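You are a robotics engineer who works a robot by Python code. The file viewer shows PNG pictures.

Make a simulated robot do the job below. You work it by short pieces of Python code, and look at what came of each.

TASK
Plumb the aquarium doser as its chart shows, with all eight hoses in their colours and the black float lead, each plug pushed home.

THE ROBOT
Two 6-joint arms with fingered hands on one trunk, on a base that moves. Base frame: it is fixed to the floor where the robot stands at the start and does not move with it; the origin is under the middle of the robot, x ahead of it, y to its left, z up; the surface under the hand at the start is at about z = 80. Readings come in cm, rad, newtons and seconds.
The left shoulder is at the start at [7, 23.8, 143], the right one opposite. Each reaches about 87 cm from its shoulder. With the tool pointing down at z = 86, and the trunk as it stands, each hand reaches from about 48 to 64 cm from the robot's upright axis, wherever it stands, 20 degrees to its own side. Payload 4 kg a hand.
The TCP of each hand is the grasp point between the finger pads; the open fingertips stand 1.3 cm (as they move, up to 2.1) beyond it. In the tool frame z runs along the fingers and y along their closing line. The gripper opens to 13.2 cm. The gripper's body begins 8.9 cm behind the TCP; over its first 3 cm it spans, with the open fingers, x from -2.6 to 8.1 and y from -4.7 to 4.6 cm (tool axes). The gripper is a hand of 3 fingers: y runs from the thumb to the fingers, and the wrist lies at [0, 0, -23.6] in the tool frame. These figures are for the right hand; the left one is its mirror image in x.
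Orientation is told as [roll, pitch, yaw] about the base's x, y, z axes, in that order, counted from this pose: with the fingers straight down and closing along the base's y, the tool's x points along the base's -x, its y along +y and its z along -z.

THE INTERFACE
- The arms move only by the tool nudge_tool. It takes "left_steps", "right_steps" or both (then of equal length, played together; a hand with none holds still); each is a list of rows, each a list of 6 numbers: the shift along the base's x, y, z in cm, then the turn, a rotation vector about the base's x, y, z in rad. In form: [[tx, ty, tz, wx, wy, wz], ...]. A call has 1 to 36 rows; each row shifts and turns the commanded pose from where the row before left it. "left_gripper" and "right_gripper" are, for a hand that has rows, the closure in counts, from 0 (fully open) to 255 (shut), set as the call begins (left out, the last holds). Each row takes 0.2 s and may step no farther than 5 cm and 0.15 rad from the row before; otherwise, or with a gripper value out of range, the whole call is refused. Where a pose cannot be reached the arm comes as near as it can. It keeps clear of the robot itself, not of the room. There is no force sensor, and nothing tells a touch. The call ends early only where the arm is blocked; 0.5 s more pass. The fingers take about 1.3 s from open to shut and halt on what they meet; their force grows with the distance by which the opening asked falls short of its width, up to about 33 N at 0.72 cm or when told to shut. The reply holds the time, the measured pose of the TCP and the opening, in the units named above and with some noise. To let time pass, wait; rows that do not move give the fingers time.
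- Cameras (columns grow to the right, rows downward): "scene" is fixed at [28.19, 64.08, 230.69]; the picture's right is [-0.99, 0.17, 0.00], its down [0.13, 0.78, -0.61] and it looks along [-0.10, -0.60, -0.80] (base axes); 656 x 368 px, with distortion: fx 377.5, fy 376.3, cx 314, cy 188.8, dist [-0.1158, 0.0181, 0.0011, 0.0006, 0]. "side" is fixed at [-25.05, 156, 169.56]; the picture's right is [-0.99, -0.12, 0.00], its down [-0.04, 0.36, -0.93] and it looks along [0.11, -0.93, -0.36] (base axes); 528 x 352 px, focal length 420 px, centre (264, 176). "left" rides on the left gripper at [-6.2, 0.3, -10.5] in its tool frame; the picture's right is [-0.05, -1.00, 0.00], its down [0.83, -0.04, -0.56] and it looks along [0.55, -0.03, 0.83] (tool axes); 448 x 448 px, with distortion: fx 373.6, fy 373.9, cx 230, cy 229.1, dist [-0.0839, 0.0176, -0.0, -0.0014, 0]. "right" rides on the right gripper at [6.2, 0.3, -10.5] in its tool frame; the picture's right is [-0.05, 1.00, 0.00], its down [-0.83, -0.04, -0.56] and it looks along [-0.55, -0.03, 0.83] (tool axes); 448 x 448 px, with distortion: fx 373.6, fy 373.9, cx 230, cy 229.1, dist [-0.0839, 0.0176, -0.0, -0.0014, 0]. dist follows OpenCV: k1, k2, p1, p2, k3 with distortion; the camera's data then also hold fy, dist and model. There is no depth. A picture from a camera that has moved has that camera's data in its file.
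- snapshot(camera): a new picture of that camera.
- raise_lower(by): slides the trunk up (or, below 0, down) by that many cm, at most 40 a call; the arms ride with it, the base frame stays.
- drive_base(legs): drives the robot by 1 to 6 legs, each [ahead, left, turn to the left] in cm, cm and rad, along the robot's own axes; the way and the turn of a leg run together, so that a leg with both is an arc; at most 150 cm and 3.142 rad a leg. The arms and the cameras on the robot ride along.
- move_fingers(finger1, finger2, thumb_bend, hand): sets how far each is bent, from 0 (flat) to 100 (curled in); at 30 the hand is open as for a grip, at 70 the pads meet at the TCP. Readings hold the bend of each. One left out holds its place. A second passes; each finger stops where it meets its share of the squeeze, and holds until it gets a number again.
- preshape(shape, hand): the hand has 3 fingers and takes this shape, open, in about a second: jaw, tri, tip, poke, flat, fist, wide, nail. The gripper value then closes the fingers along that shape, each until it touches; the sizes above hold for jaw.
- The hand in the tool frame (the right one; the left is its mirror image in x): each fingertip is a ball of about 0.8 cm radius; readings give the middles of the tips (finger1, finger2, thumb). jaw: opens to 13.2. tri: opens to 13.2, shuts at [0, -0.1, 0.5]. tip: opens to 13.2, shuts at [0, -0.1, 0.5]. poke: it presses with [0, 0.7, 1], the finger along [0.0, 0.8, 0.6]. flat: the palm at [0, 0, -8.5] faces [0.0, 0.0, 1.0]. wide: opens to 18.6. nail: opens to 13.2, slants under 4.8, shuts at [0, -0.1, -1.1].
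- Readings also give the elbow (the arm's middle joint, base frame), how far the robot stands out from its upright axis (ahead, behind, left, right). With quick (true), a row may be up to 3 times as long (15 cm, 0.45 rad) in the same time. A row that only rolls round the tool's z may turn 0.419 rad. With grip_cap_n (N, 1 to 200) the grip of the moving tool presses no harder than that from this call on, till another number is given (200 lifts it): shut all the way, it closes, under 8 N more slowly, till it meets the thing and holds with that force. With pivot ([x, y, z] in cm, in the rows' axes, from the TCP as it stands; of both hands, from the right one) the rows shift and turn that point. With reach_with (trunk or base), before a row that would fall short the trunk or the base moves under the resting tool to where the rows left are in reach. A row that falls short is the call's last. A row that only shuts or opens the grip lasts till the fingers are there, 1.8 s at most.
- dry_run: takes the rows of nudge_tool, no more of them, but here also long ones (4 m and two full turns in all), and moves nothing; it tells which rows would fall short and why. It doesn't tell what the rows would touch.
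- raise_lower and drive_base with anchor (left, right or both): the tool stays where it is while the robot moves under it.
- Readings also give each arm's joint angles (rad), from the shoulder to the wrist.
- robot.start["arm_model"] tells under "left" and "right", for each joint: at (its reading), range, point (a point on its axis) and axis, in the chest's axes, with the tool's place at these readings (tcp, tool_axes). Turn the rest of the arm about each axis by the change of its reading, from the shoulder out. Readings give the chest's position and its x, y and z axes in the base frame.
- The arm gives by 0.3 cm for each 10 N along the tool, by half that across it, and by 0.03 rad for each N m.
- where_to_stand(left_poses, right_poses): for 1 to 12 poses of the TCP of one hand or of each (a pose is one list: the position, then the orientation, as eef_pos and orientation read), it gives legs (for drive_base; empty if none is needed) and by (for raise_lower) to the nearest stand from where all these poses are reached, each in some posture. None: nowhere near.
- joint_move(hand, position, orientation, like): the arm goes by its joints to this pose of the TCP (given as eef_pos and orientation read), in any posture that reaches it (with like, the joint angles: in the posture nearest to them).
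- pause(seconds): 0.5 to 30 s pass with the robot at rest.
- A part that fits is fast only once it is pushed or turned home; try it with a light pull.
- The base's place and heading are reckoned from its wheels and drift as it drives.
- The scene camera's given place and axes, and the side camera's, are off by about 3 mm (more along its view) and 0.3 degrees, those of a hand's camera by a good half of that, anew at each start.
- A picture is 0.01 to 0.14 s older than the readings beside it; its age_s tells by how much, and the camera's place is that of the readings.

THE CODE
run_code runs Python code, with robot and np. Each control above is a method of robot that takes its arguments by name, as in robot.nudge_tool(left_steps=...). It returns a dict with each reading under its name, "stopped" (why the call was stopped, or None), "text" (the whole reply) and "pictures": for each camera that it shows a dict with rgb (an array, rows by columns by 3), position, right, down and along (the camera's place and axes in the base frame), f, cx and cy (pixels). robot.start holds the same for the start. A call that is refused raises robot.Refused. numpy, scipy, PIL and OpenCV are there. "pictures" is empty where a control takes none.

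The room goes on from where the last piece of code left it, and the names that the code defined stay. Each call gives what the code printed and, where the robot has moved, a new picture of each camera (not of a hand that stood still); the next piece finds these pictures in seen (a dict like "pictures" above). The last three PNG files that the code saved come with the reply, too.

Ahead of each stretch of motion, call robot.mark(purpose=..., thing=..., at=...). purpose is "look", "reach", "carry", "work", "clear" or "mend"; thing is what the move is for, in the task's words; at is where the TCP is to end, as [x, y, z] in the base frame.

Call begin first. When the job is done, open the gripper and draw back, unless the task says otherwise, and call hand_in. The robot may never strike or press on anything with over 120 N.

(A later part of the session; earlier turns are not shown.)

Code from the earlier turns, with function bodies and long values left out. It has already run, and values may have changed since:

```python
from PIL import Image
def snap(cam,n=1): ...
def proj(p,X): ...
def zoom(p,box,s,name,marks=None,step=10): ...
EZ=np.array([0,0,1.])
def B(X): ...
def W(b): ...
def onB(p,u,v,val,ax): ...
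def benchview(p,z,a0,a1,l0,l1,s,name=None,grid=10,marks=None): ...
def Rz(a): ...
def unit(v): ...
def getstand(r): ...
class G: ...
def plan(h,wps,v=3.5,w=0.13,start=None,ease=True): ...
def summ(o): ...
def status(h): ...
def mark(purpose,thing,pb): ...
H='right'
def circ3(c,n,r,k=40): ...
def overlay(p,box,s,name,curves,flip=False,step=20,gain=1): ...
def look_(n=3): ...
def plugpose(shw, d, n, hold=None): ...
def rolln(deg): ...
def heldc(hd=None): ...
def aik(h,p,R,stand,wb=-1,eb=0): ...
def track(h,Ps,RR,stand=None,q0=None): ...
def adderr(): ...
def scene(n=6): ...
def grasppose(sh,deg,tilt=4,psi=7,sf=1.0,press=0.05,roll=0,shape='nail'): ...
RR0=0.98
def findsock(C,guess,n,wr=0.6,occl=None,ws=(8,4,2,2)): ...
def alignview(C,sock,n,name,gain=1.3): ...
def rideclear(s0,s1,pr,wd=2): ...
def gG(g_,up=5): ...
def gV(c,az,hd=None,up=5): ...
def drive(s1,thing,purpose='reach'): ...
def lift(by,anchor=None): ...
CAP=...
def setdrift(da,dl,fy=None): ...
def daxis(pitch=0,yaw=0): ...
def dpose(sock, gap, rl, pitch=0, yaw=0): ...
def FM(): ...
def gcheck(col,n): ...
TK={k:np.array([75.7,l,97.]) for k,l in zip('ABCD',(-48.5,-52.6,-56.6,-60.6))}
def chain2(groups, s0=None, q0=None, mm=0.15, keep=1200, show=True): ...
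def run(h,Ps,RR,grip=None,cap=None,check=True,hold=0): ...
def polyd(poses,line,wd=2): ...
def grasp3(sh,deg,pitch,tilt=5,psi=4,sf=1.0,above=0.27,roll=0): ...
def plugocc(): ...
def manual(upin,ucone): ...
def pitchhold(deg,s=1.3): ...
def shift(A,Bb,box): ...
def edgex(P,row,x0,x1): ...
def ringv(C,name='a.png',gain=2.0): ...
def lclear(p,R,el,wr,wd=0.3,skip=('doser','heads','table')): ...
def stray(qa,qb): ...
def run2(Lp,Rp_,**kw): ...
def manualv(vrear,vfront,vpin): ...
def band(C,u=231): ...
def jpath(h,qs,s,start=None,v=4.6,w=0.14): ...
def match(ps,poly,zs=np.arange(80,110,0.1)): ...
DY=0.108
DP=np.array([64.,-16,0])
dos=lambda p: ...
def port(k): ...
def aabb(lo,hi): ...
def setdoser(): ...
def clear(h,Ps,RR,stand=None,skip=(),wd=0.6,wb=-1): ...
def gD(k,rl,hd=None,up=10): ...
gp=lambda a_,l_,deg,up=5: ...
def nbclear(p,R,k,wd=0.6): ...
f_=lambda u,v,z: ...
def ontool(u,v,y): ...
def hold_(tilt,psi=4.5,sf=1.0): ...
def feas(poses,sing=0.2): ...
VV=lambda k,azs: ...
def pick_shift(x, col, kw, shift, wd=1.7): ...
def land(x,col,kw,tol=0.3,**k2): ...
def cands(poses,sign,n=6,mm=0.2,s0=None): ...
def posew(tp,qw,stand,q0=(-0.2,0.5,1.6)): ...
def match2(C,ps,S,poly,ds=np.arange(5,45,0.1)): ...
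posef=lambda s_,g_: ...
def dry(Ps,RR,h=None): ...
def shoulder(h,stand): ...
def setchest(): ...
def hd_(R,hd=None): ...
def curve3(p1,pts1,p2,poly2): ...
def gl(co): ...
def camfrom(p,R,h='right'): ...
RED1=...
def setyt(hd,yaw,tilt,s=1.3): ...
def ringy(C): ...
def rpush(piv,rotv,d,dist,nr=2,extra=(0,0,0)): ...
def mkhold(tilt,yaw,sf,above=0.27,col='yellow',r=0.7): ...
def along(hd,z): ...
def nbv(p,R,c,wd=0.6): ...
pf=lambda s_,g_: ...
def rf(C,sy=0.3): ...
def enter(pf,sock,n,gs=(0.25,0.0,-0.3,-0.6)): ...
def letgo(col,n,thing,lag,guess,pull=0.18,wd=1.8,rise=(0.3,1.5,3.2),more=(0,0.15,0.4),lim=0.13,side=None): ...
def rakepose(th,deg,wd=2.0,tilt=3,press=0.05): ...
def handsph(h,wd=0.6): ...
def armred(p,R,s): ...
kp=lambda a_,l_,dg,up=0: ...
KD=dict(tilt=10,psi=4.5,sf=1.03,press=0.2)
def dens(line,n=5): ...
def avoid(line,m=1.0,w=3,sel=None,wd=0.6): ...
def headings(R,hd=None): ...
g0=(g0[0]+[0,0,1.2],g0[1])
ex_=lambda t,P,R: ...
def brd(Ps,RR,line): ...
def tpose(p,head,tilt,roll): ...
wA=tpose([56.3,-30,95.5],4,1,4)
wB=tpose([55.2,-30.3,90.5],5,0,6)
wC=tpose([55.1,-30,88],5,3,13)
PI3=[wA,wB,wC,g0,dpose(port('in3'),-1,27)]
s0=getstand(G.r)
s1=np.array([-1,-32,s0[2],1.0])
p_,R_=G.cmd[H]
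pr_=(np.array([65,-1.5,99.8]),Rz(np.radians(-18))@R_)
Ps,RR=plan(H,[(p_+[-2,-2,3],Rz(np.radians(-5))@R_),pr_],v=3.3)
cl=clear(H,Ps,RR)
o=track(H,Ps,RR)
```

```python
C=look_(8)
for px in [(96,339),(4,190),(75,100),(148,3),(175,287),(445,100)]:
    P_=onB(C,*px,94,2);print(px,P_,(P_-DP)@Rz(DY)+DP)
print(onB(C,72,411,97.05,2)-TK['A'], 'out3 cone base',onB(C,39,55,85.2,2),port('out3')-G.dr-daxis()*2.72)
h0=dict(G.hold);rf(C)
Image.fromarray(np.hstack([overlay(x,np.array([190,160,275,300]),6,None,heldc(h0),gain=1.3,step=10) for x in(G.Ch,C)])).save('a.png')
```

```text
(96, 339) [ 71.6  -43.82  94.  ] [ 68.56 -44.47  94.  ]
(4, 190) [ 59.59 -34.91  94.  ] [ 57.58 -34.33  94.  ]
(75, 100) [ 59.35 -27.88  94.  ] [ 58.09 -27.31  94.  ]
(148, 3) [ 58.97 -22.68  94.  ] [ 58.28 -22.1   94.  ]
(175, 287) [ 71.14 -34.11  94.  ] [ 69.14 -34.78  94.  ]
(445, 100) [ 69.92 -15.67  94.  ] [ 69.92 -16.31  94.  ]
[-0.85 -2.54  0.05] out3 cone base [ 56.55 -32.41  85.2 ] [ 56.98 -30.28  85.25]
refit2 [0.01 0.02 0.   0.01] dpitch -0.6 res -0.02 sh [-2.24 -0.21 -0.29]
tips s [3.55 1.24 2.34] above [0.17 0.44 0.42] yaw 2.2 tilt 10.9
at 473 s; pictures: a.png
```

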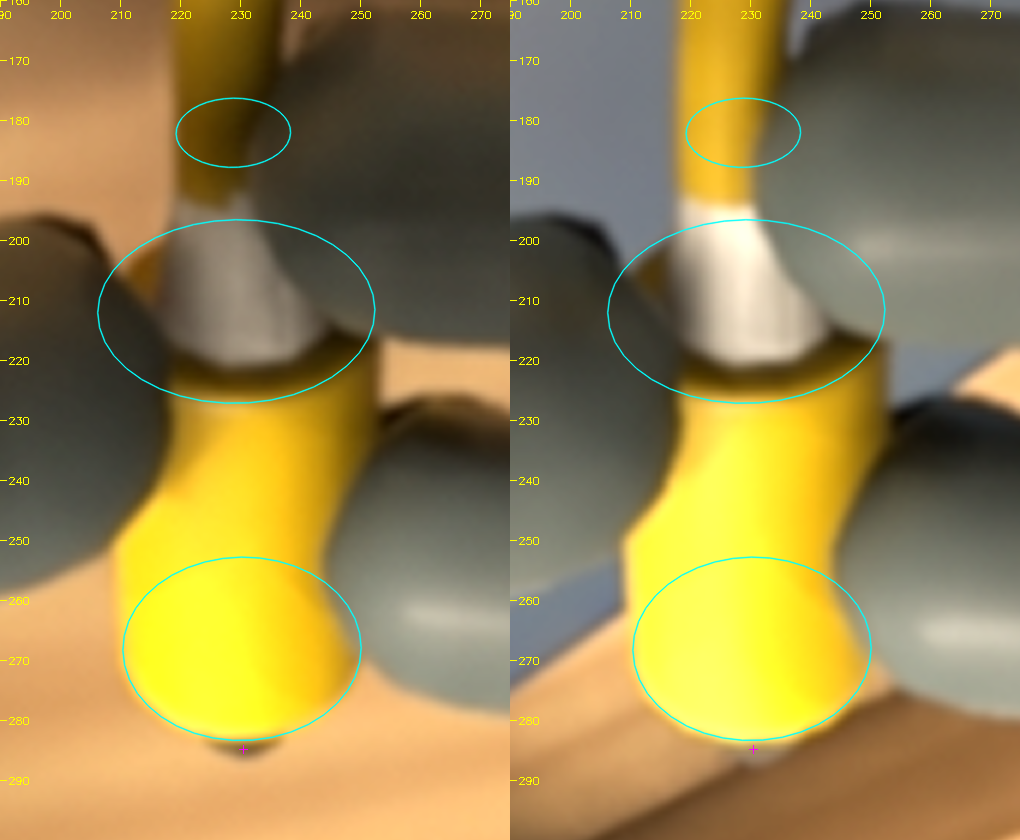

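```python
setdrift(-0.35,-2.05,0.063);sf_=np.array([-0.5,-0.3,0])
wA=tpose(np.array([56.3,-30,95.5])+sf_,2,1,4);wB=tpose(np.array([55.2,-30.3,90.5])+sf_,3,0,6);wC=tpose(np.array([55.1,-30,88])+sf_,4,3,13)
g0=dpose(port('in3'),1.6,27);g0=(g0[0]+[0,0,1.0],g0[1])
Ps,RR=plan(H,[tpose([60,-28,99],-15,5,3),wA,wB,wC,g0],v=2.8,w=0.11)
o=track(H,Ps,RR);cl=clear(H,Ps,RR,skip=('pI',));print(summ(o),cl)
print(brd(Ps,RR,RED1+G.dr),polyd(list(zip(Ps,RR)),RED1+G.dr,0.6),np.round(headings(RR)),np.round(Ps,1).tolist())
if min(c[0] for c in cl.values())>0.4 and dry(Ps,RR):
    run(H,Ps,RR);status(H);adderr();C=look_(6)
    overlay(C,np.array([0,0,448,448]),2,'a.png',[proj(C,W(port(k))) for k in('out2','in3','out3')]+heldc(),step=40,gain=1.3)
    sc=scene(8);benchview(sc,80.5,30,90,-50,25,11,'b.png')
```

```text
rows 14 minmargin 0.34@0 maxstep 0.20 endq [-0.09  0.25  1.42 -0.2  -1.59 -0.71] elbowz 116 {'FR': (0.6, 12, 33), 'cFR': (1.5, 11, 36), 'heads': (1.09, 9, 9), 'doser': (2.0, 8, 5)}
[12.2 10.9  9.8  8.8  7.7  6.3  4.7  3.1  1.8  2.2  3.3  4.3  4.4  4.4] [12.  10.9 10.   9.1  8.2  6.5  4.9  3.3  1.5  1.9  2.5  0.7 -1.  -1.5] [-37. -32. -26. -20. -15.  -9.  -3.  -1.  -0.  -0.   0.   2.   3.   4.] [[64.0, -24.2, 100.0], [63.0, -25.4, 99.8], [61.8, -26.5, 99.6], [60.6, -27.5, 99.2], [59.3, -28.5, 98.7], [57.7, -29.4, 97.7], [56.2, -30.1, 96.2], [55.4, -30.4, 94.3], [54.8, -30.6, 91.5], [54.6, -30.5, 89.2], [54.6, -30.2, 87.7], [54.5, -29.9, 86.5], [54.3, -29.6, 85.7], [54.3, -29.4, 85.6]]
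t=475.8 right [ 54.36 -29.22  85.66] err [0.1  0.21 0.1 ] [0.004, -0.001, -0.002] w 0.23 q [-0.09  0.25  1.43 -0.19 -1.59 -0.7 ] tips [[1.28, 0.7, -1.09], [-1.15, 1.1, -0.95], [0.02, -1.29, -1.16]]
at 476 s; pictures: scene, right, side, a.png, b.png
```

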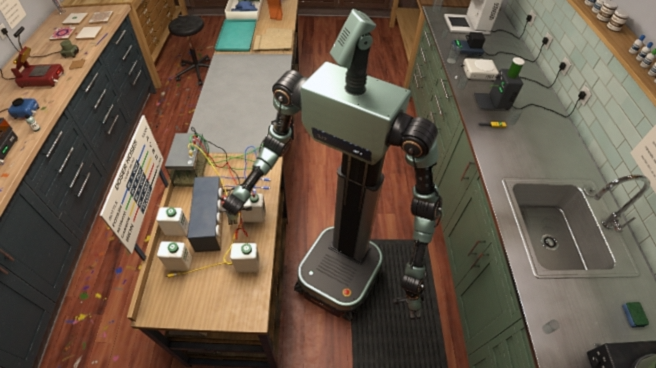

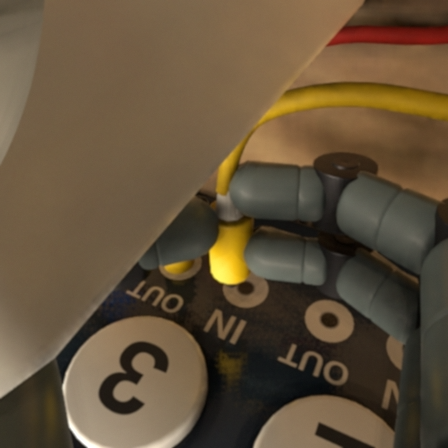

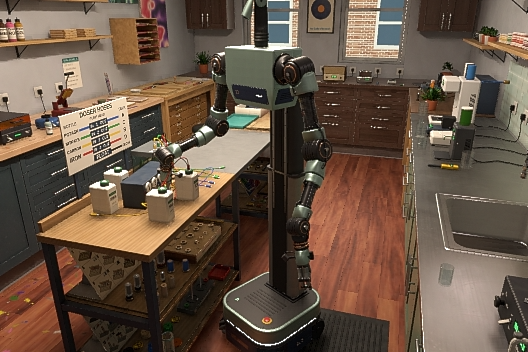

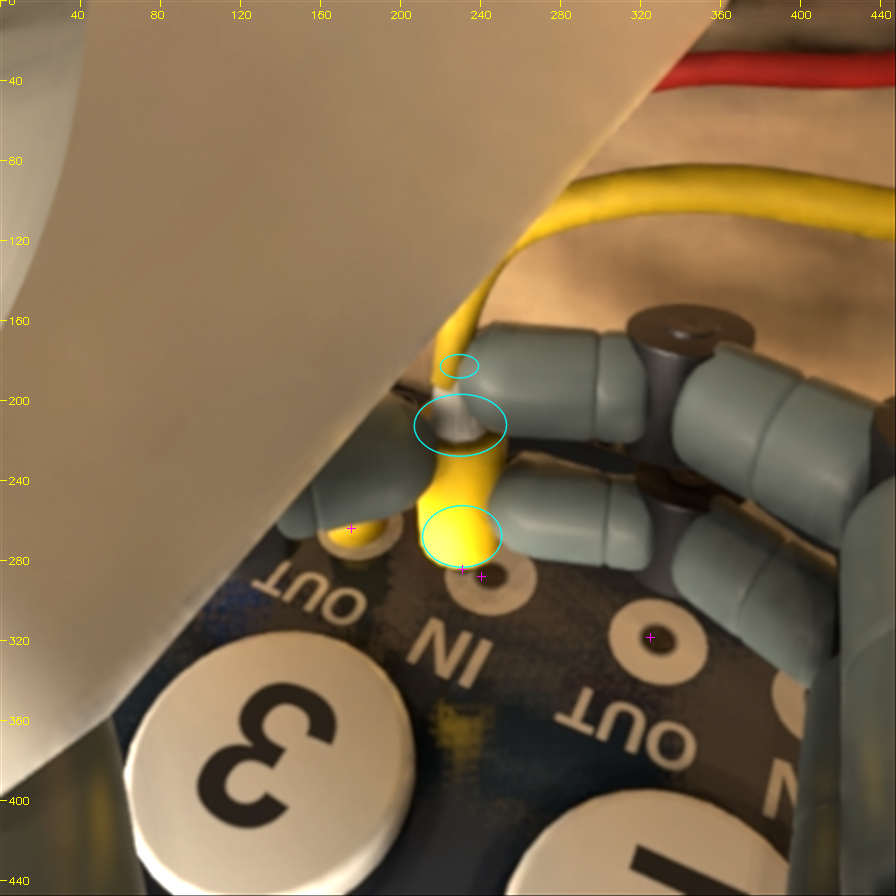

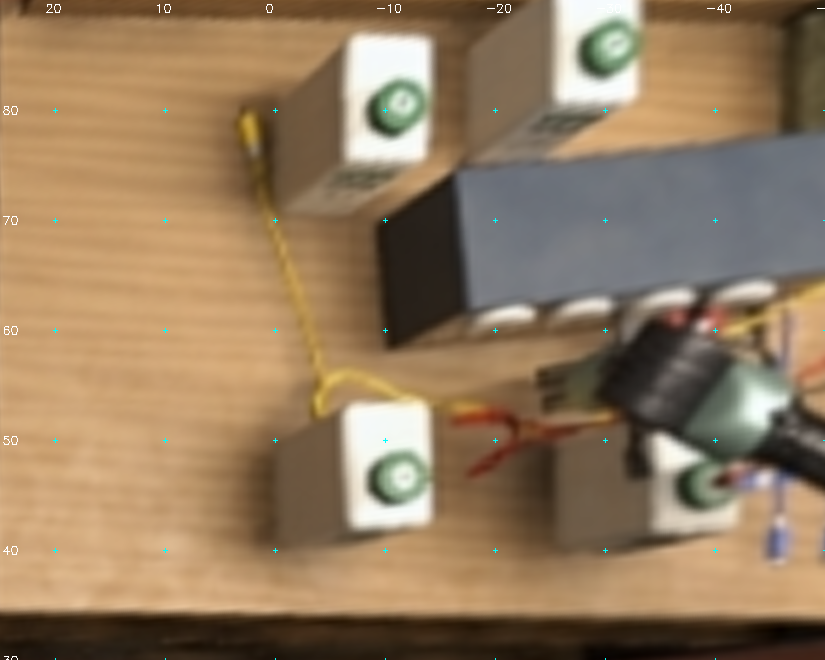

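```python
n=-daxis();d_=daxis();lat=np.cross(EZ,d_)
C=look_(10);h0=dict(G.hold);rf(C)
g=onB(C,245,288,85.22,2);s,E=findsock(C,g,n,wr=0.6,occl=plugocc(),ws=(4,2,2));print(s)
g=onB(C,328.5,320,85.22,2);s2_,E=findsock(C,g,n,wr=0.6,occl=None,ws=(4,2,2));print(s2_,(s-s2_))
overlay(C,np.array([180,160,290,320]),6,'a.png',heldc()+[proj(C,circ3(W(s),W(n),RR0))],gain=1.3,step=10)
for px in [(362,0),(250,130),(150,245),(57,355)]: print(onB(C,*px,93.6,2))
print(B(C['position']))
```

```text
refit2 [ 0.01 -0.02  0.   -0.29] dpitch 0.4 res -0.00 sh [-2.25 -0.23 -0.3 ]
tips s [3.66 1.26 2.35] above [0.13 0.44 0.43] yaw 2.5 tilt 10.5
ring [ 58.91 -28.72  85.21   0.96] by radius [ 59.13 -28.77  85.07] res 0.07 n 29
[ 59.05 -28.75  85.13]
ring [ 58.66 -25.13  85.21   0.97] by radius [ 58.8  -25.12  85.11] res 0.12 n 48
[ 58.74 -25.13  85.15] [ 0.3  -3.62 -0.02]
[ 46.05 -25.81  93.6 ]
[ 46.13 -25.86  93.6 ]
[ 46.31 -25.96  93.6 ]
[ 46.99 -26.36  93.6 ]
[ 46.   -25.78  93.8 ]
at 476 s; pictures: a.png
```

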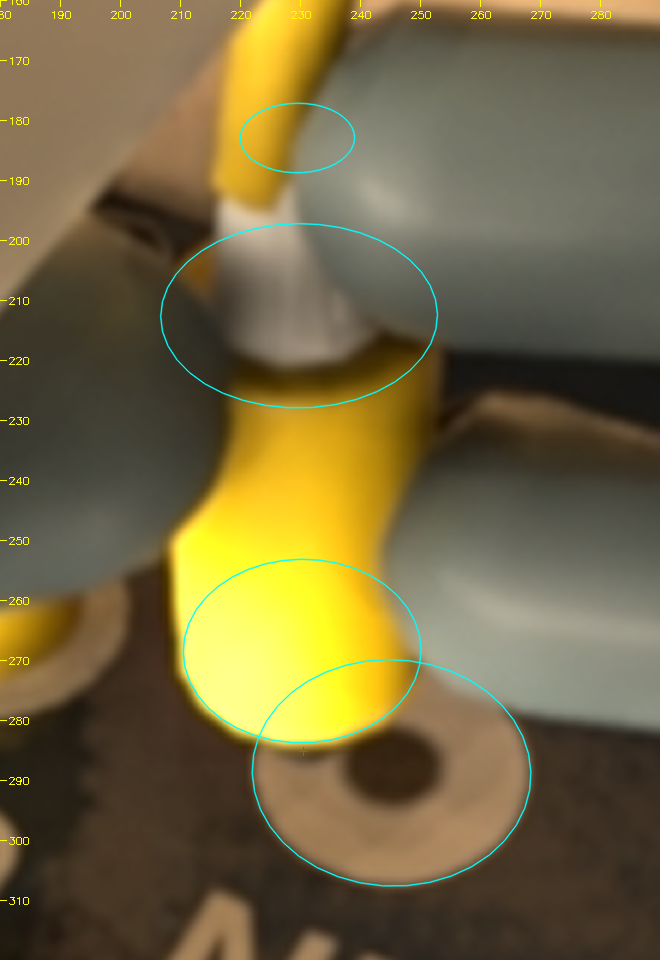

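```python
manual(230.5,227.5);sock=np.array([59.0,-28.74,85.17]);G.fy=0.07;n=-daxis();d_=daxis();lat=np.cross(EZ,d_)
RL=30;pf=lambda s_,g_:dpose(s_,g_,RL)
g1=pf(sock,0.5);Ps,RR=plan(H,[g1],v=0.7,w=0.04,ease=False);print(clear(H,Ps,RR,skip=('pI','table')))
run(H,Ps,RR);status(H);adderr()
C=look_(10);rf(C);s,E=findsock(C,sock,n,wr=0.7,occl=plugocc(),ws=(6,3,2,2));print(s);alignview(C,s,n,'a.png');
```

```text
manual [-0.01  0.01]
tips s [3.65 1.24 2.36] above [0.13 0.44 0.43] yaw 1.7 tilt 10.5
{'FR': (0.9, 0, 33), 'cFR': (2.7, 0, 33), 'heads': (1.66, 2, 11), 'doser': (1.87, 2, 5)}
t=476.8 right [ 55.45 -29.16  84.34] err [ 0.14  0.14 -0.08] [-0.002, 0.004, -0.001] w 0.23 q [-0.01  0.23  1.29 -0.24 -1.57 -0.72] tips [[1.28, 0.7, -1.09], [-1.15, 1.1, -0.95], [0.02, -1.29, -1.16]]
refit2 [-0.02  0.02  0.   -0.26] dpitch -0.0 res 0.00 sh [-2.24 -0.22 -0.3 ]
tips s [3.64 1.24 2.34] above [0.13 0.44 0.43] yaw 2.0 tilt 10.5
ring [ 59.   -28.68  85.33   0.96] by radius [ 59.25 -28.75  85.18] res 0.11 n 38
[ 59.17 -28.73  85.23]
gap 0.65 miss [-0.    0.02 -0.11]
at 477 s; pictures: scene, right, side, a.png
```

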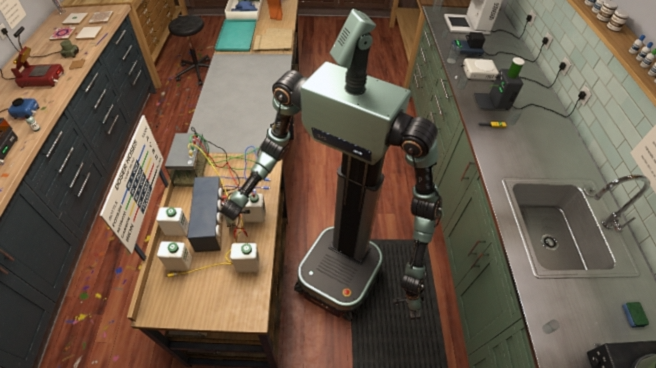

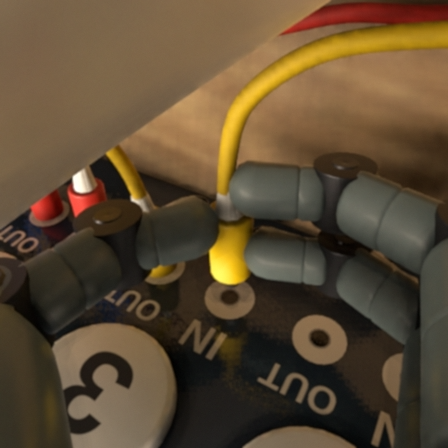

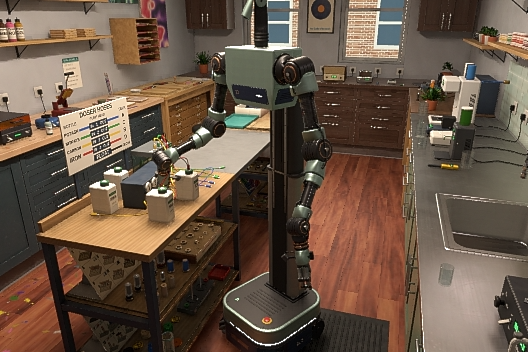

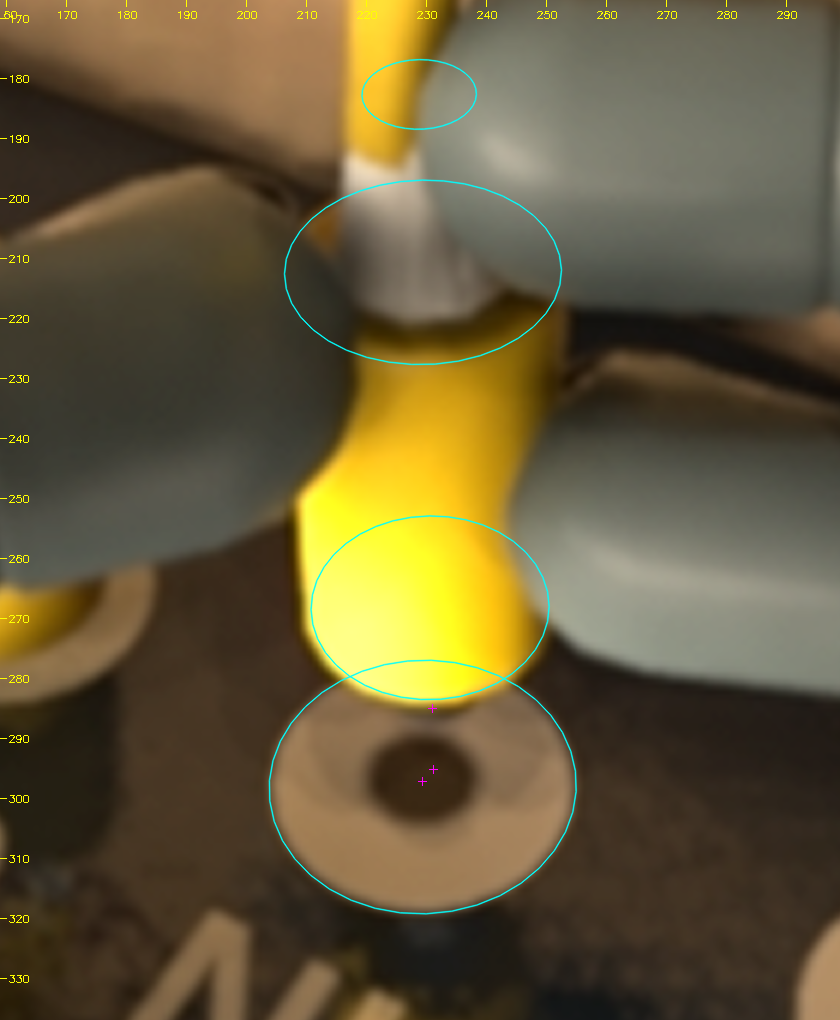

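```python
sock=np.array([59.2,-28.74,85.21])
mark('work','yellow hose plug into IN 3',pf(sock,-1)[0])
C,s,gap,miss=enter(pf,sock,n,gs=(0.35,0.1,-0.15,-0.45))
```

```text
t=477.9 right [ 56.45 -29.12  84.45] err [ 0.01  0.16 -0.07] [0.0, 0.001, -0.002] w 0.17 q [ 0.01  0.25  1.26 -0.23 -1.56 -0.73] tips [[1.28, 0.7, -1.09], [-1.15, 1.1, -0.95], [0.02, -1.29, -1.16]]
refit2 [-0.06  0.    0.   -0.04] dpitch -1.8 res -0.02 sh [-2.18 -0.21 -0.27]
tips s [3.59 1.2  2.3 ] above [0.07 0.45 0.4 ] yaw 2.0 tilt 12.3
ring [ 59.2  -28.67  85.26   0.97] by radius [ 59.35 -28.72  85.15] res 0.10 n 26
gap -0.27 miss [ 0.   -0.05 -0.03]
slip [0.06 0.01 0.04] lag 0.13
at 478 s; pictures: scene, right, side, b.png
```

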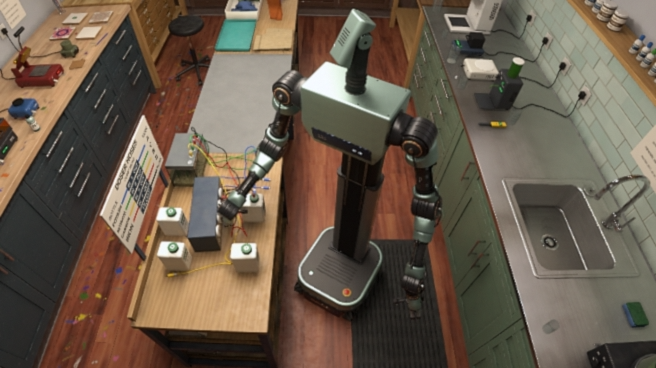

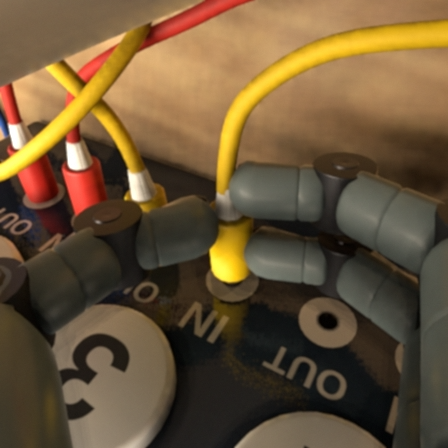

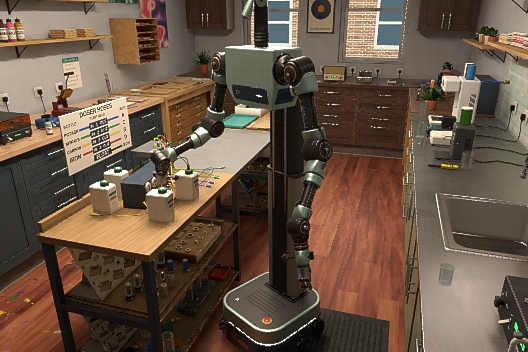

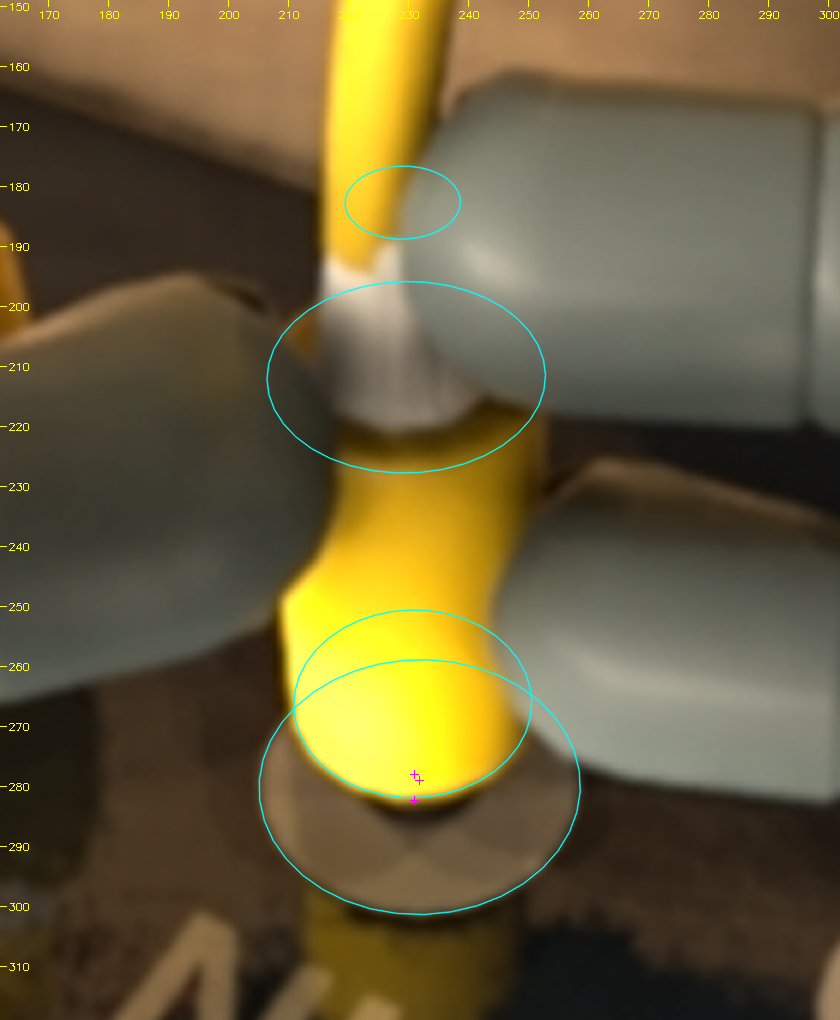

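```python
nr=rolln(RL);axu=-unit(np.cross(nr,d_))
rpush(s.copy(),axu*np.radians(2.5),d_,0.55,extra=-miss*0.6)
C=look_(8);rf(C);s,E=findsock(C,s,n,wr=0.8,occl=plugocc(),ws=(8,4,2,2));alignview(C,s,n,'b.png');print('lag',(s-sock)@d_)
```

```text
t=478.7 right [ 56.68 -29.21  84.47] err [-0.34  0.06  0.04] [0.005, -0.001, 0.001] w 0.19 q [-0.01  0.24  1.28 -0.26 -1.53 -0.72] tips [[1.28, 0.7, -1.09], [-1.15, 1.1, -0.95], [0.02, -1.29, -1.16]]
refit2 [-0.02  0.02  0.    0.14] dpitch -0.8 res -0.07 sh [-2.16 -0.19 -0.25]
tips s [3.57 1.18 2.29] above [0.04 0.45 0.39] yaw 1.9 tilt 13.1
ring [ 59.32 -28.57  85.28   0.96] by radius [ 59.56 -28.64  85.13] res 0.13 n 26
gap -0.61 miss [ 0.01 -0.09 -0.03]
lag 0.3194397069289647
at 479 s; pictures: scene, right, side, b.png
```

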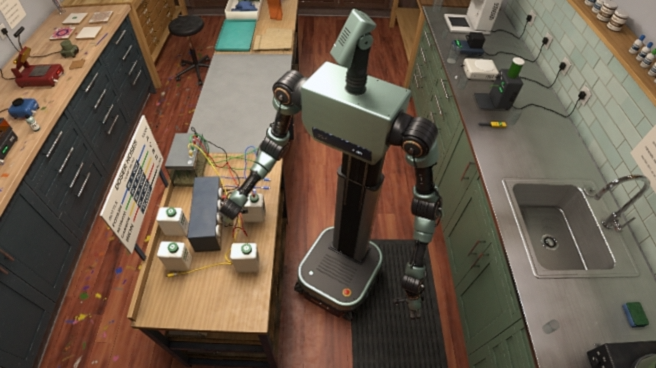

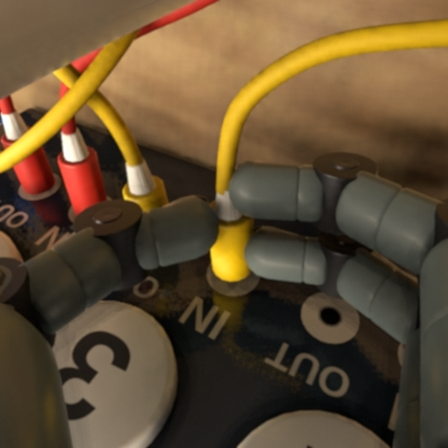

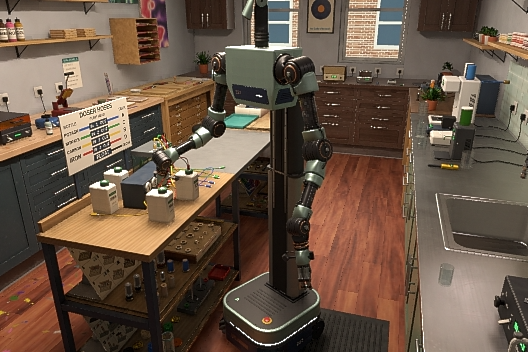

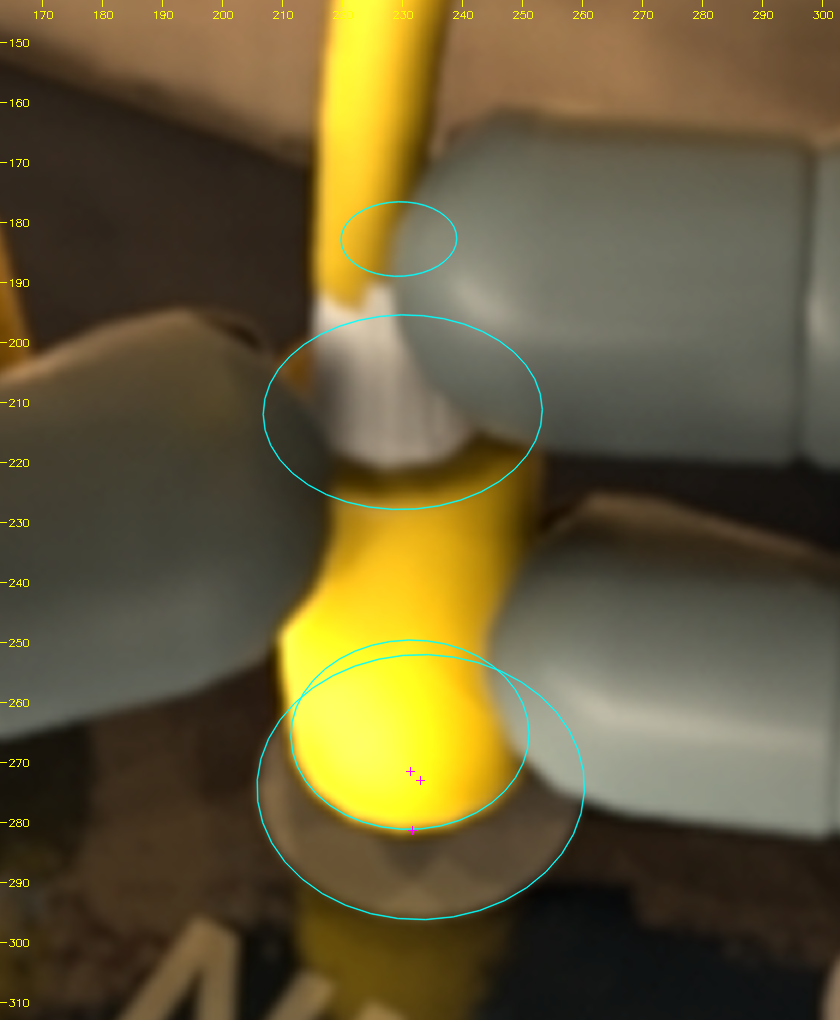

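```python
rpush(s.copy(),axu*np.radians(0.7)-nr*np.radians(1.2),d_,0.62,nr=3,extra=-miss*0.9)
C,x,y=gcheck('yellow',n);print('lag',(x[:3]-sock)@d_)
sc2=scene(8);print(edgex(sc2,200,258,268),edgex(sc2,215,186,200))
```

```text
t=479.6 right [ 57.31 -29.12  84.35] err [-0.33  0.02 -0.06] [0.002, 0.008, -0.005] w 0.19 q [ 0.01  0.24  1.25 -0.27 -1.52 -0.7 ] tips [[1.28, 0.7, -1.09], [-1.15, 1.1, -0.95], [0.02, -1.29, -1.16]]
refit2 [-0.04  0.01  0.    1.15] dpitch -1.5 res -0.00 sh [-2.11 -0.18 -0.22]
tips s [3.51 1.13 2.29] above [-0.02  0.46  0.37] yaw 0.7 tilt 14.6
ring [ 59.79 -28.65  85.07   1.  ] gap 0.026 lat 0.027 r 0.700 yaw 0.6 rms 0.48
lag 0.5907396412167938
263.33 189.44
at 480 s; pictures: scene, right, side, a.png
```

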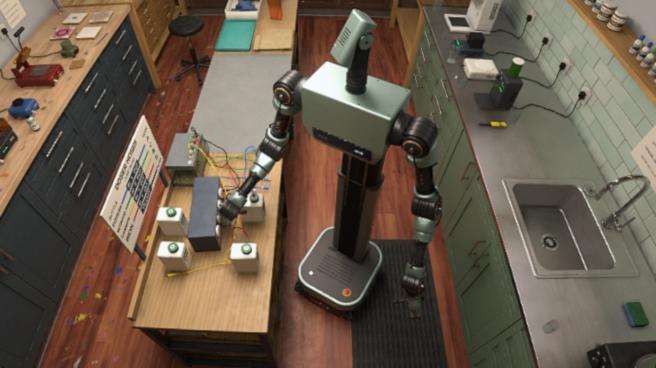

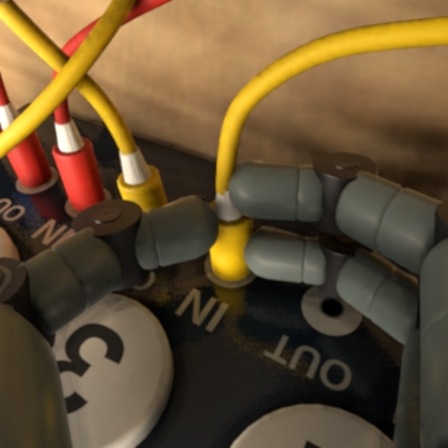

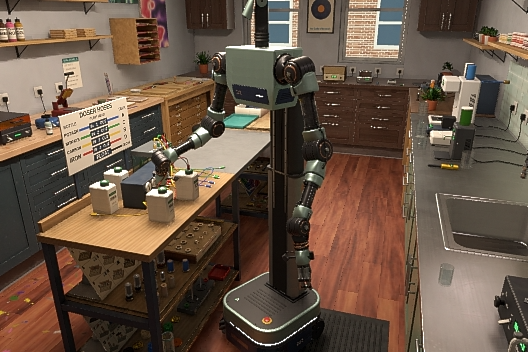

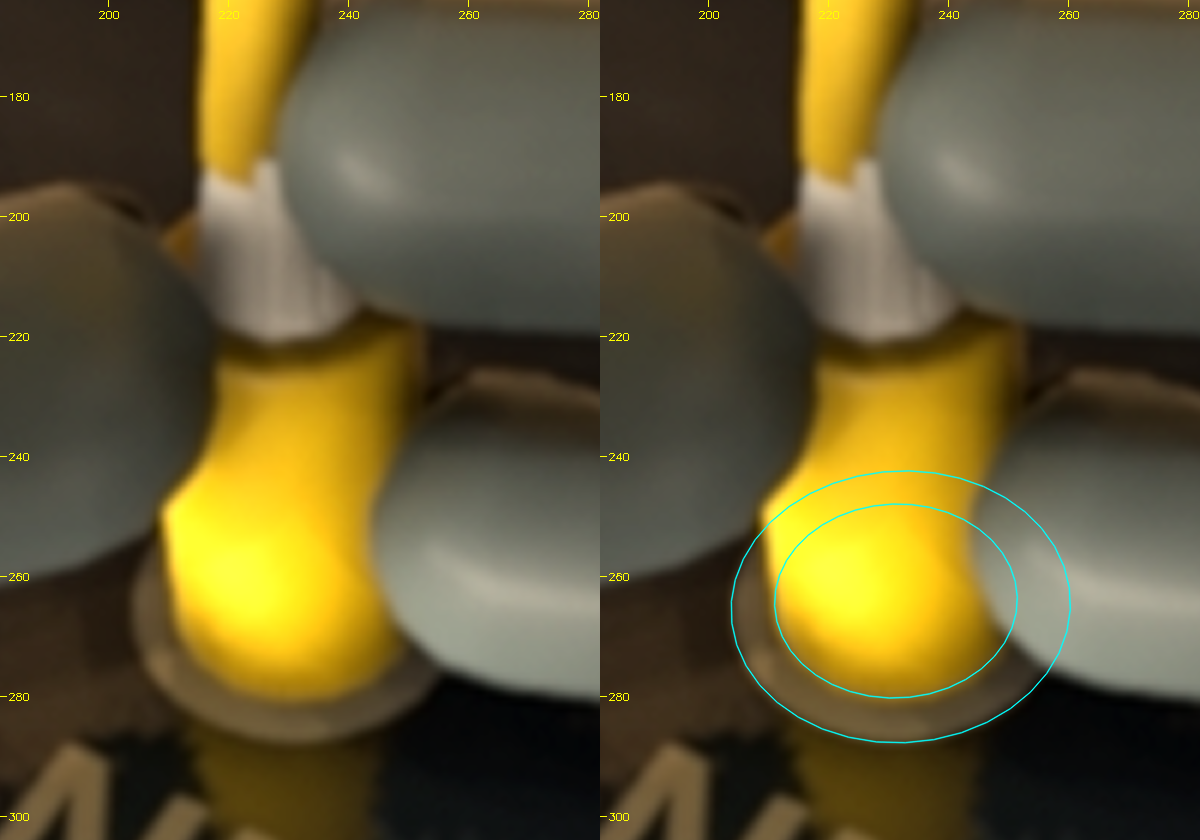

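```python
C=letgo('yellow',n,'yellow hose plug in IN 3',0.45,sock,pull=0.15,rise=(0.3,1.3,2.6),more=(0.05,0.5,1.0))
sc=scene(12);sd=snap('side',12);benchview(sc,80.5,30,85,-85,15,10,'b.png')
```

```text
t=480.3 right [ 57.31 -29.11  84.36] err [ 0.26  0.07 -0.05] [0.002, 0.005, -0.003] w 0.18 q [ 0.    0.24  1.26 -0.28 -1.52 -0.7 ] tips [[1.28, 0.7, -1.09], [-1.15, 1.1, -0.95], [0.02, -1.29, -1.16]]
refit2 [-0.   -0.    0.   -0.05] dpitch -0.3 res -0.05 sh [-2.11 -0.18 -0.21]
tips s [3.52 1.14 2.29] above [-0.03  0.46  0.37] yaw 0.8 tilt 14.9
ring [ 59.19 -28.7   85.05   1.01] gap -0.003 lat 0.021 r 0.691 yaw -1.7 rms 0.48
t=482.3 right [ 55.59 -27.78  86.77] err [0.15 0.25 0.18] [0.002, 0.002, 0.0] w 1.89 q [-0.03  0.21  1.38 -0.31 -1.61 -0.71] tips [[1.24, 1.7, -1.08], [-1.2, 1.66, -1.17], [-0.06, -1.8, -1.17]]
ring [ 59.2  -28.84  84.91   0.99] gap 0.083 lat 0.004 r 0.718 yaw 1.7 rms 0.27
at 482 s; pictures: scene, right, side, a.png, b.png
```

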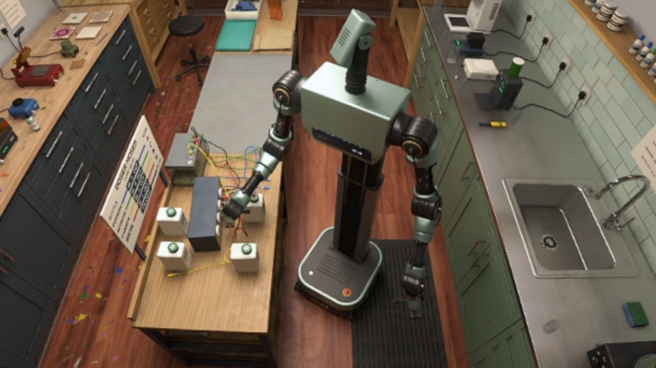

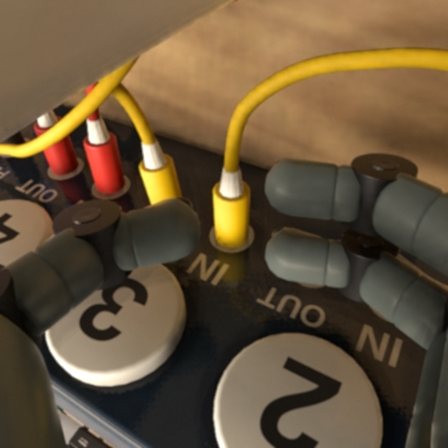

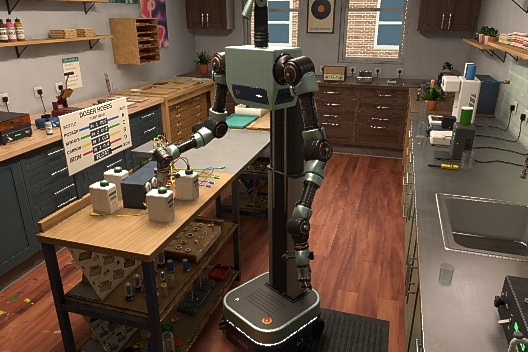

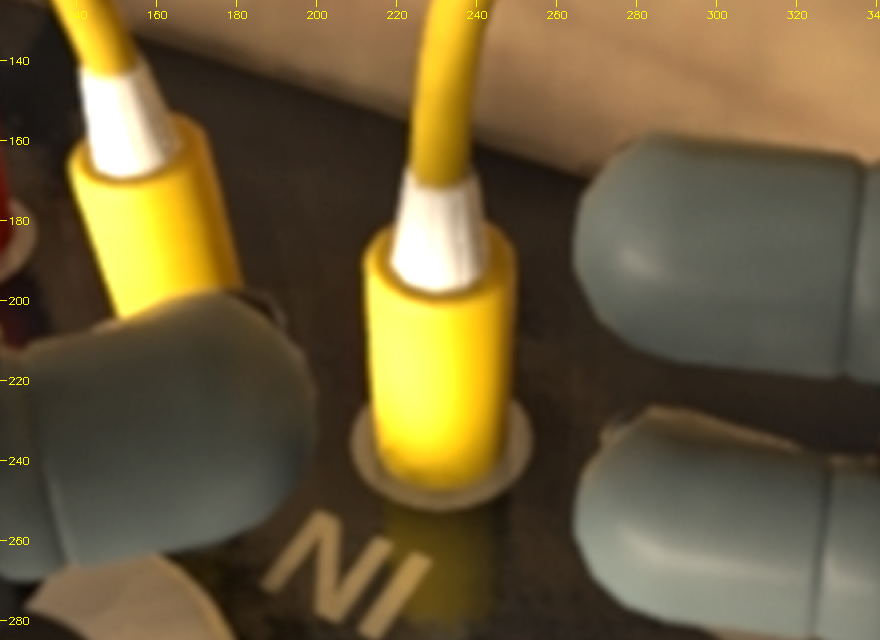

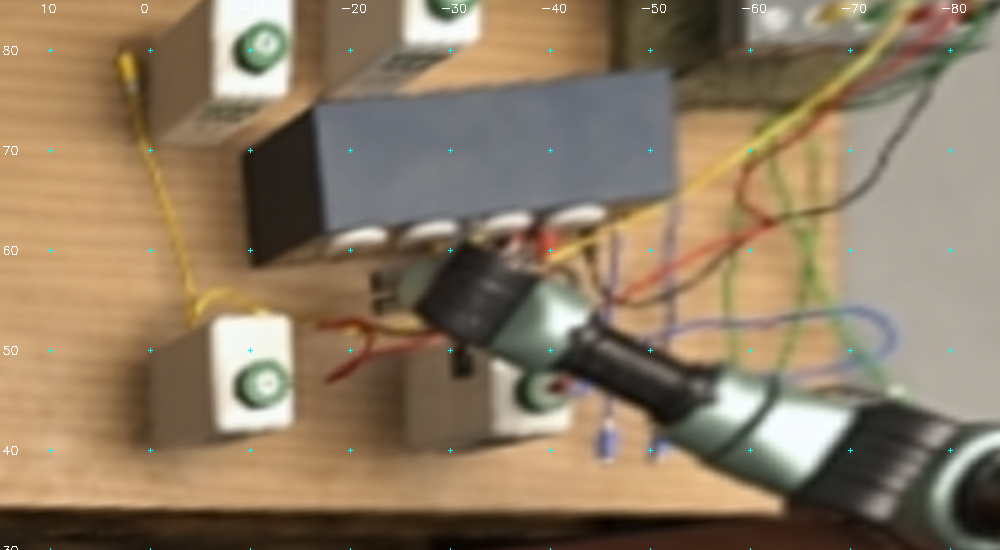

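```python
sc=scene(24);zoom(sc,(180,125,280,195),11,'a.png',step=10)
sd=snap('side',20);zoom(sd,(145,128,230,190),12,'b.png',step=10)
hd=mkhold(9,4,1.1,0.35);dr=G.dr
for k in ('out2','in2','out1','in1'):
  for rl in (14,18,22,26):
    o=[plugpose(port(k)-daxis()*g_,daxis(),rolln(rl),hd) for g_ in(2.5,0.5,0)]
    nb={'out2':'in3','in2':'out2','out1':'in2','in1':'out1'}[k]
    print(k,rl,{k:v[0] for k,v in clear(H,[x[0] for x in o],[x[1] for x in o],np.array([0,-28,148,1.]),skip=('pI','table')).items()},nbclear(*o[2],nb),polyd(o,RED1+dr,0.6))
g2=gG(grasppose(np.array([44,-76.7,80.7])+dr,235,**KD))
o=chain2([[('g2',g2)],[('out2',gD('out2',20,hd)+[tpose([55,-30.5,93],3,0,5)])]])
```

```text
out2 14 {'FR': 1.7, 'cFR': 3.7, 'heads': 0.39, 'doser': 0.31} 0.17 [-1.   0.7  1.2]
out2 18 {'FR': 2.1, 'heads': 0.29, 'doser': 0.31} 0.41 [-1.4  0.5  1. ]
out2 22 {'FR': 2.6, 'heads': 0.25, 'doser': 0.31} 0.65 [-1.7  0.2  0.7]
out2 26 {'FR': 3.0, 'heads': 0.18, 'doser': 0.31} 0.84 [-1.9 -0.   0.5]
in2 14 {'FR': 3.5, 'heads': -0.03, 'doser': 0.31} 0.06 [-1.6  0.2  0.7]
in2 18 {'FR': 3.6, 'heads': 0.05, 'doser': 0.31} 0.23 [-1.6  0.2  0.7]
in2 22 {'FR': 3.6, 'heads': 0.03, 'doser': 0.31} 0.4 [-1.7  0.1  0.4]
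in2 26 {'FR': 3.7, 'FL': 3.7, 'heads': 0.03, 'doser': 0.31} 0.57 [-1.7 -0.2  0.2]
out1 14 {'FL': 2.6, 'heads': 0.53, 'doser': 0.31} 0.17 [-1.4  0.2 -0.2]
out1 18 {'FL': 1.7, 'heads': 0.51, 'doser': 0.31} 0.41 [-1.4  0.2  0.1]
out1 22 {'FL': 0.9, 'heads': 0.5, 'doser': 0.31} 0.65 [-1.3  0.2  0.3]
out1 26 {'FL': 0.1, 'cFL': 3.3, 'heads': 0.49, 'doser': 0.31} 0.84 [-1.2  0.2  0.6]
in1 14 {'FL': -0.3, 'cFL': 3.3, 'heads': 0.56, 'doser': 0.31} 0.06 [-0.7  0.8  1.2]
in1 18 {'FL': -1.0, 'cFL': 2.7, 'heads': 0.51, 'doser': 0.31} 0.23 [-0.4  0.9  1.3]
in1 22 {'FL': -1.5, 'cFL': 2.1, 'heads': 0.5, 'doser': 0.31} 0.4 [-0.   1.   1.4]
in1 26 {'FL': -1.9, 'cFL': 1.5, 'heads': 0.49, 'doser': 0.31} 0.57 [0.  1.1 1.5]
('g2', [-4.0, -31.0, 149.0, 0.8], 0.18, [-0.61, 0.82, 0.82, 1.28, -0.71, 0.55])
('out2', [-4.0, -31.0, 149.0, 0.8], 0.26, [0.31, 0.11, 0.94, -0.28, -1.35, -0.9])
cost 106.64485168457031
at 482 s; pictures: a.png, b.png
```

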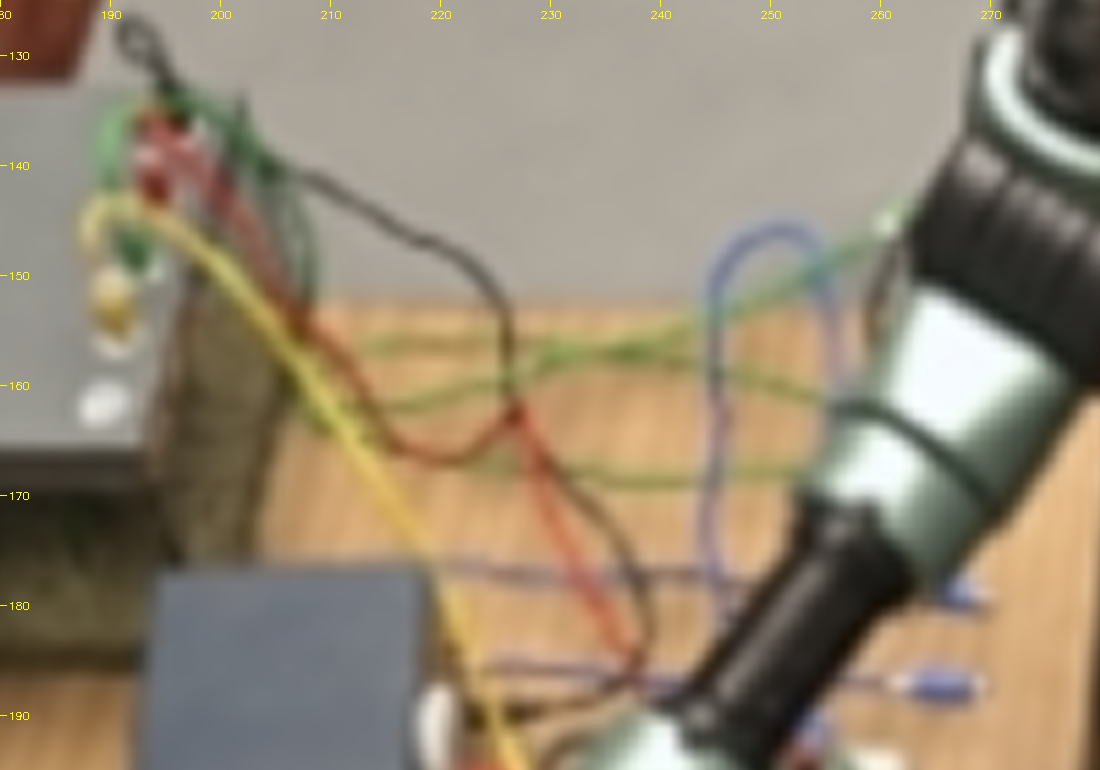

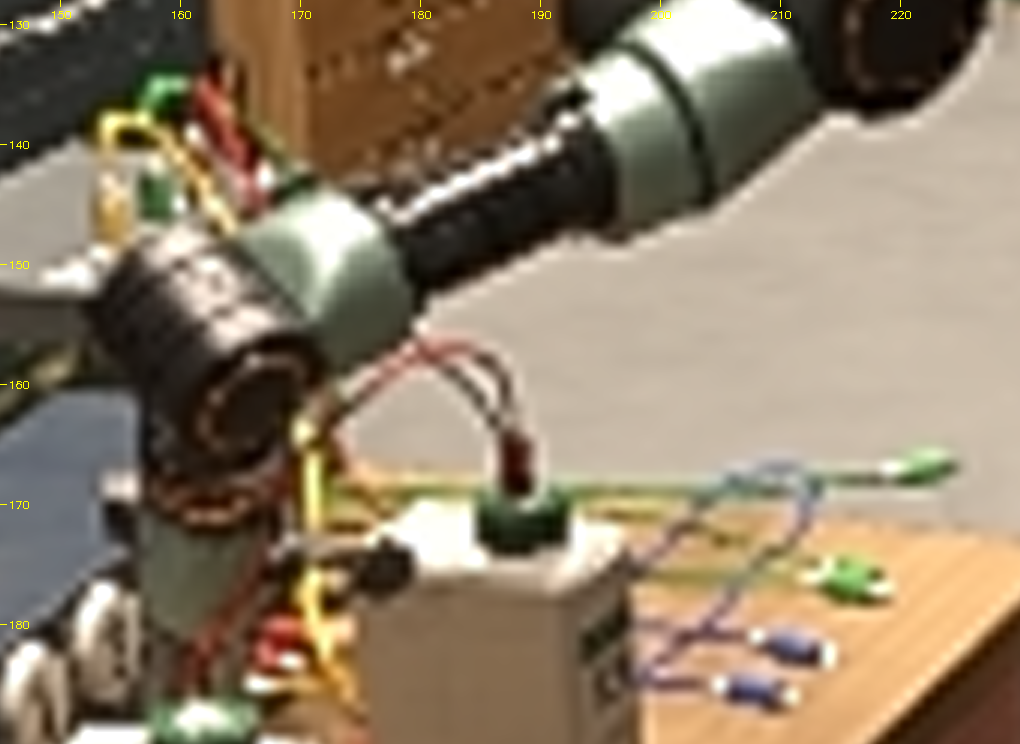

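```python
gq=lambda a_,l_,dg:gG(grasppose(np.array([a_,l_,80.7])+dr,dg,**KD))
DD=lambda k,rl:[(k,gD(k,rl,hd))]
seq=[[('g2',g2)],[('out2',gD('out2',20,hd)+[tpose([55,-30.5,93],3,0,5)])],[('g1R',gq(40,-63,180))],DD('in2',20),[('b2R',gq(39.5,-50.7,180))],DD('out1',17),[('b1',gq(49.7,-45,95))],DD('in1',14)]
o=chain2(seq,mm=0.15)
```

```text
('g2', [-2.0, -31.0, 149.0, 0.7], 0.3, [-0.57, 0.82, 0.94, 1.1, -0.77, 0.66])
('out2', [-4.0, -25.0, 149.0, 0.8], 0.28, [0.16, 0.21, 1.12, -0.18, -1.38, -0.94])
('g1R', [-6.0, -25.0, 149.0, 0.8], 0.27, [-0.61, 0.82, 0.91, 1.38, -0.82, 1.49])
('in2', [-6.0, -25.0, 149.0, 0.8], 0.3, [0.29, 0.17, 0.95, -0.22, -1.34, -0.93])
('b2R', [-12.0, -28.0, 149.0, 0.6], 0.35, [-0.03, 0.55, 0.99, 0.66, -1.22, 1.75])
('out1', [-4.0, -34.0, 149.0, 1.0], 0.27, [0.31, 0.18, 0.93, -0.15, -1.37, -0.76])
('b1', [-2.0, -34.0, 149.0, 1.0], 0.25, [-0.7, 0.75, 1.33, 1.16, -0.62, -2.75])
('in1', [-2.0, -34.0, 149.0, 1.0], 0.27, [0.31, 0.13, 0.95, -0.17, -1.36, -0.73])
cost 414.988037109375
at 482 s; pictures: none, as the robot has not moved
```

```python
sets={'g2':g2,'out2':gD('out2',20,hd),'up':[tpose([55,-30.5,93],3,0,5)],'g1R':gq(40,-63,180),'in2':gD('in2',20,hd),'b2R':gq(39.5,-50.7,180),'out1':gD('out1',17,hd),'A':gV(TK['A']+dr,142)}
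def evals(s,sets): return {k:round(float(min(aik(H,*p,np.array(s,float),-1)[1] for p in v)),2) for k,v in sets.items()}
for s in ([-0.5,-31.7,148,1.0],[-4,-31,148,0.8],[-4,-27,148,0.75],[-5,-26,148,0.75],[-5,-25,148,0.7],[-6,-23,148,0.7],[-5,-28,146,0.75]): print(s,evals(s,sets))
```

```text
[-0.5, -31.7, 148, 1.0] {'g2': -0.07, 'out2': 0.18, 'up': 0.54, 'g1R': -0.11, 'in2': 0.17, 'b2R': 0.07, 'out1': 0.2, 'A': 0.24}
[-4, -31, 148, 0.8] {'g2': 0.18, 'out2': 0.26, 'up': 0.35, 'g1R': 0.19, 'in2': 0.24, 'b2R': 0.43, 'out1': 0.16, 'A': 0.06}
[-4, -27, 148, 0.75] {'g2': 0.06, 'out2': 0.27, 'up': 0.37, 'g1R': 0.23, 'in2': 0.28, 'b2R': 0.43, 'out1': 0.26, 'A': 0.07}
[-5, -26, 148, 0.75] {'g2': -0.08, 'out2': 0.28, 'up': 0.39, 'g1R': 0.26, 'in2': 0.28, 'b2R': 0.43, 'out1': 0.25, 'A': 0.08}
[-5, -25, 148, 0.7] {'g2': -0.13, 'out2': 0.3, 'up': 0.37, 'g1R': 0.34, 'in2': 0.27, 'b2R': 0.51, 'out1': 0.21, 'A': 0.07}
[-6, -23, 148, 0.7] {'g2': -1.0, 'out2': 0.3, 'up': 0.4, 'g1R': 0.28, 'in2': 0.29, 'b2R': 0.5, 'out1': 0.24, 'A': 0.06}
[-5, -28, 146, 0.75] {'g2': 0.18, 'out2': 0.22, 'up': 0.31, 'g1R': 0.15, 'in2': 0.23, 'b2R': 0.41, 'out1': 0.26, 'A': 0.01}
at 482 s; pictures: none, as the robot has not moved
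```

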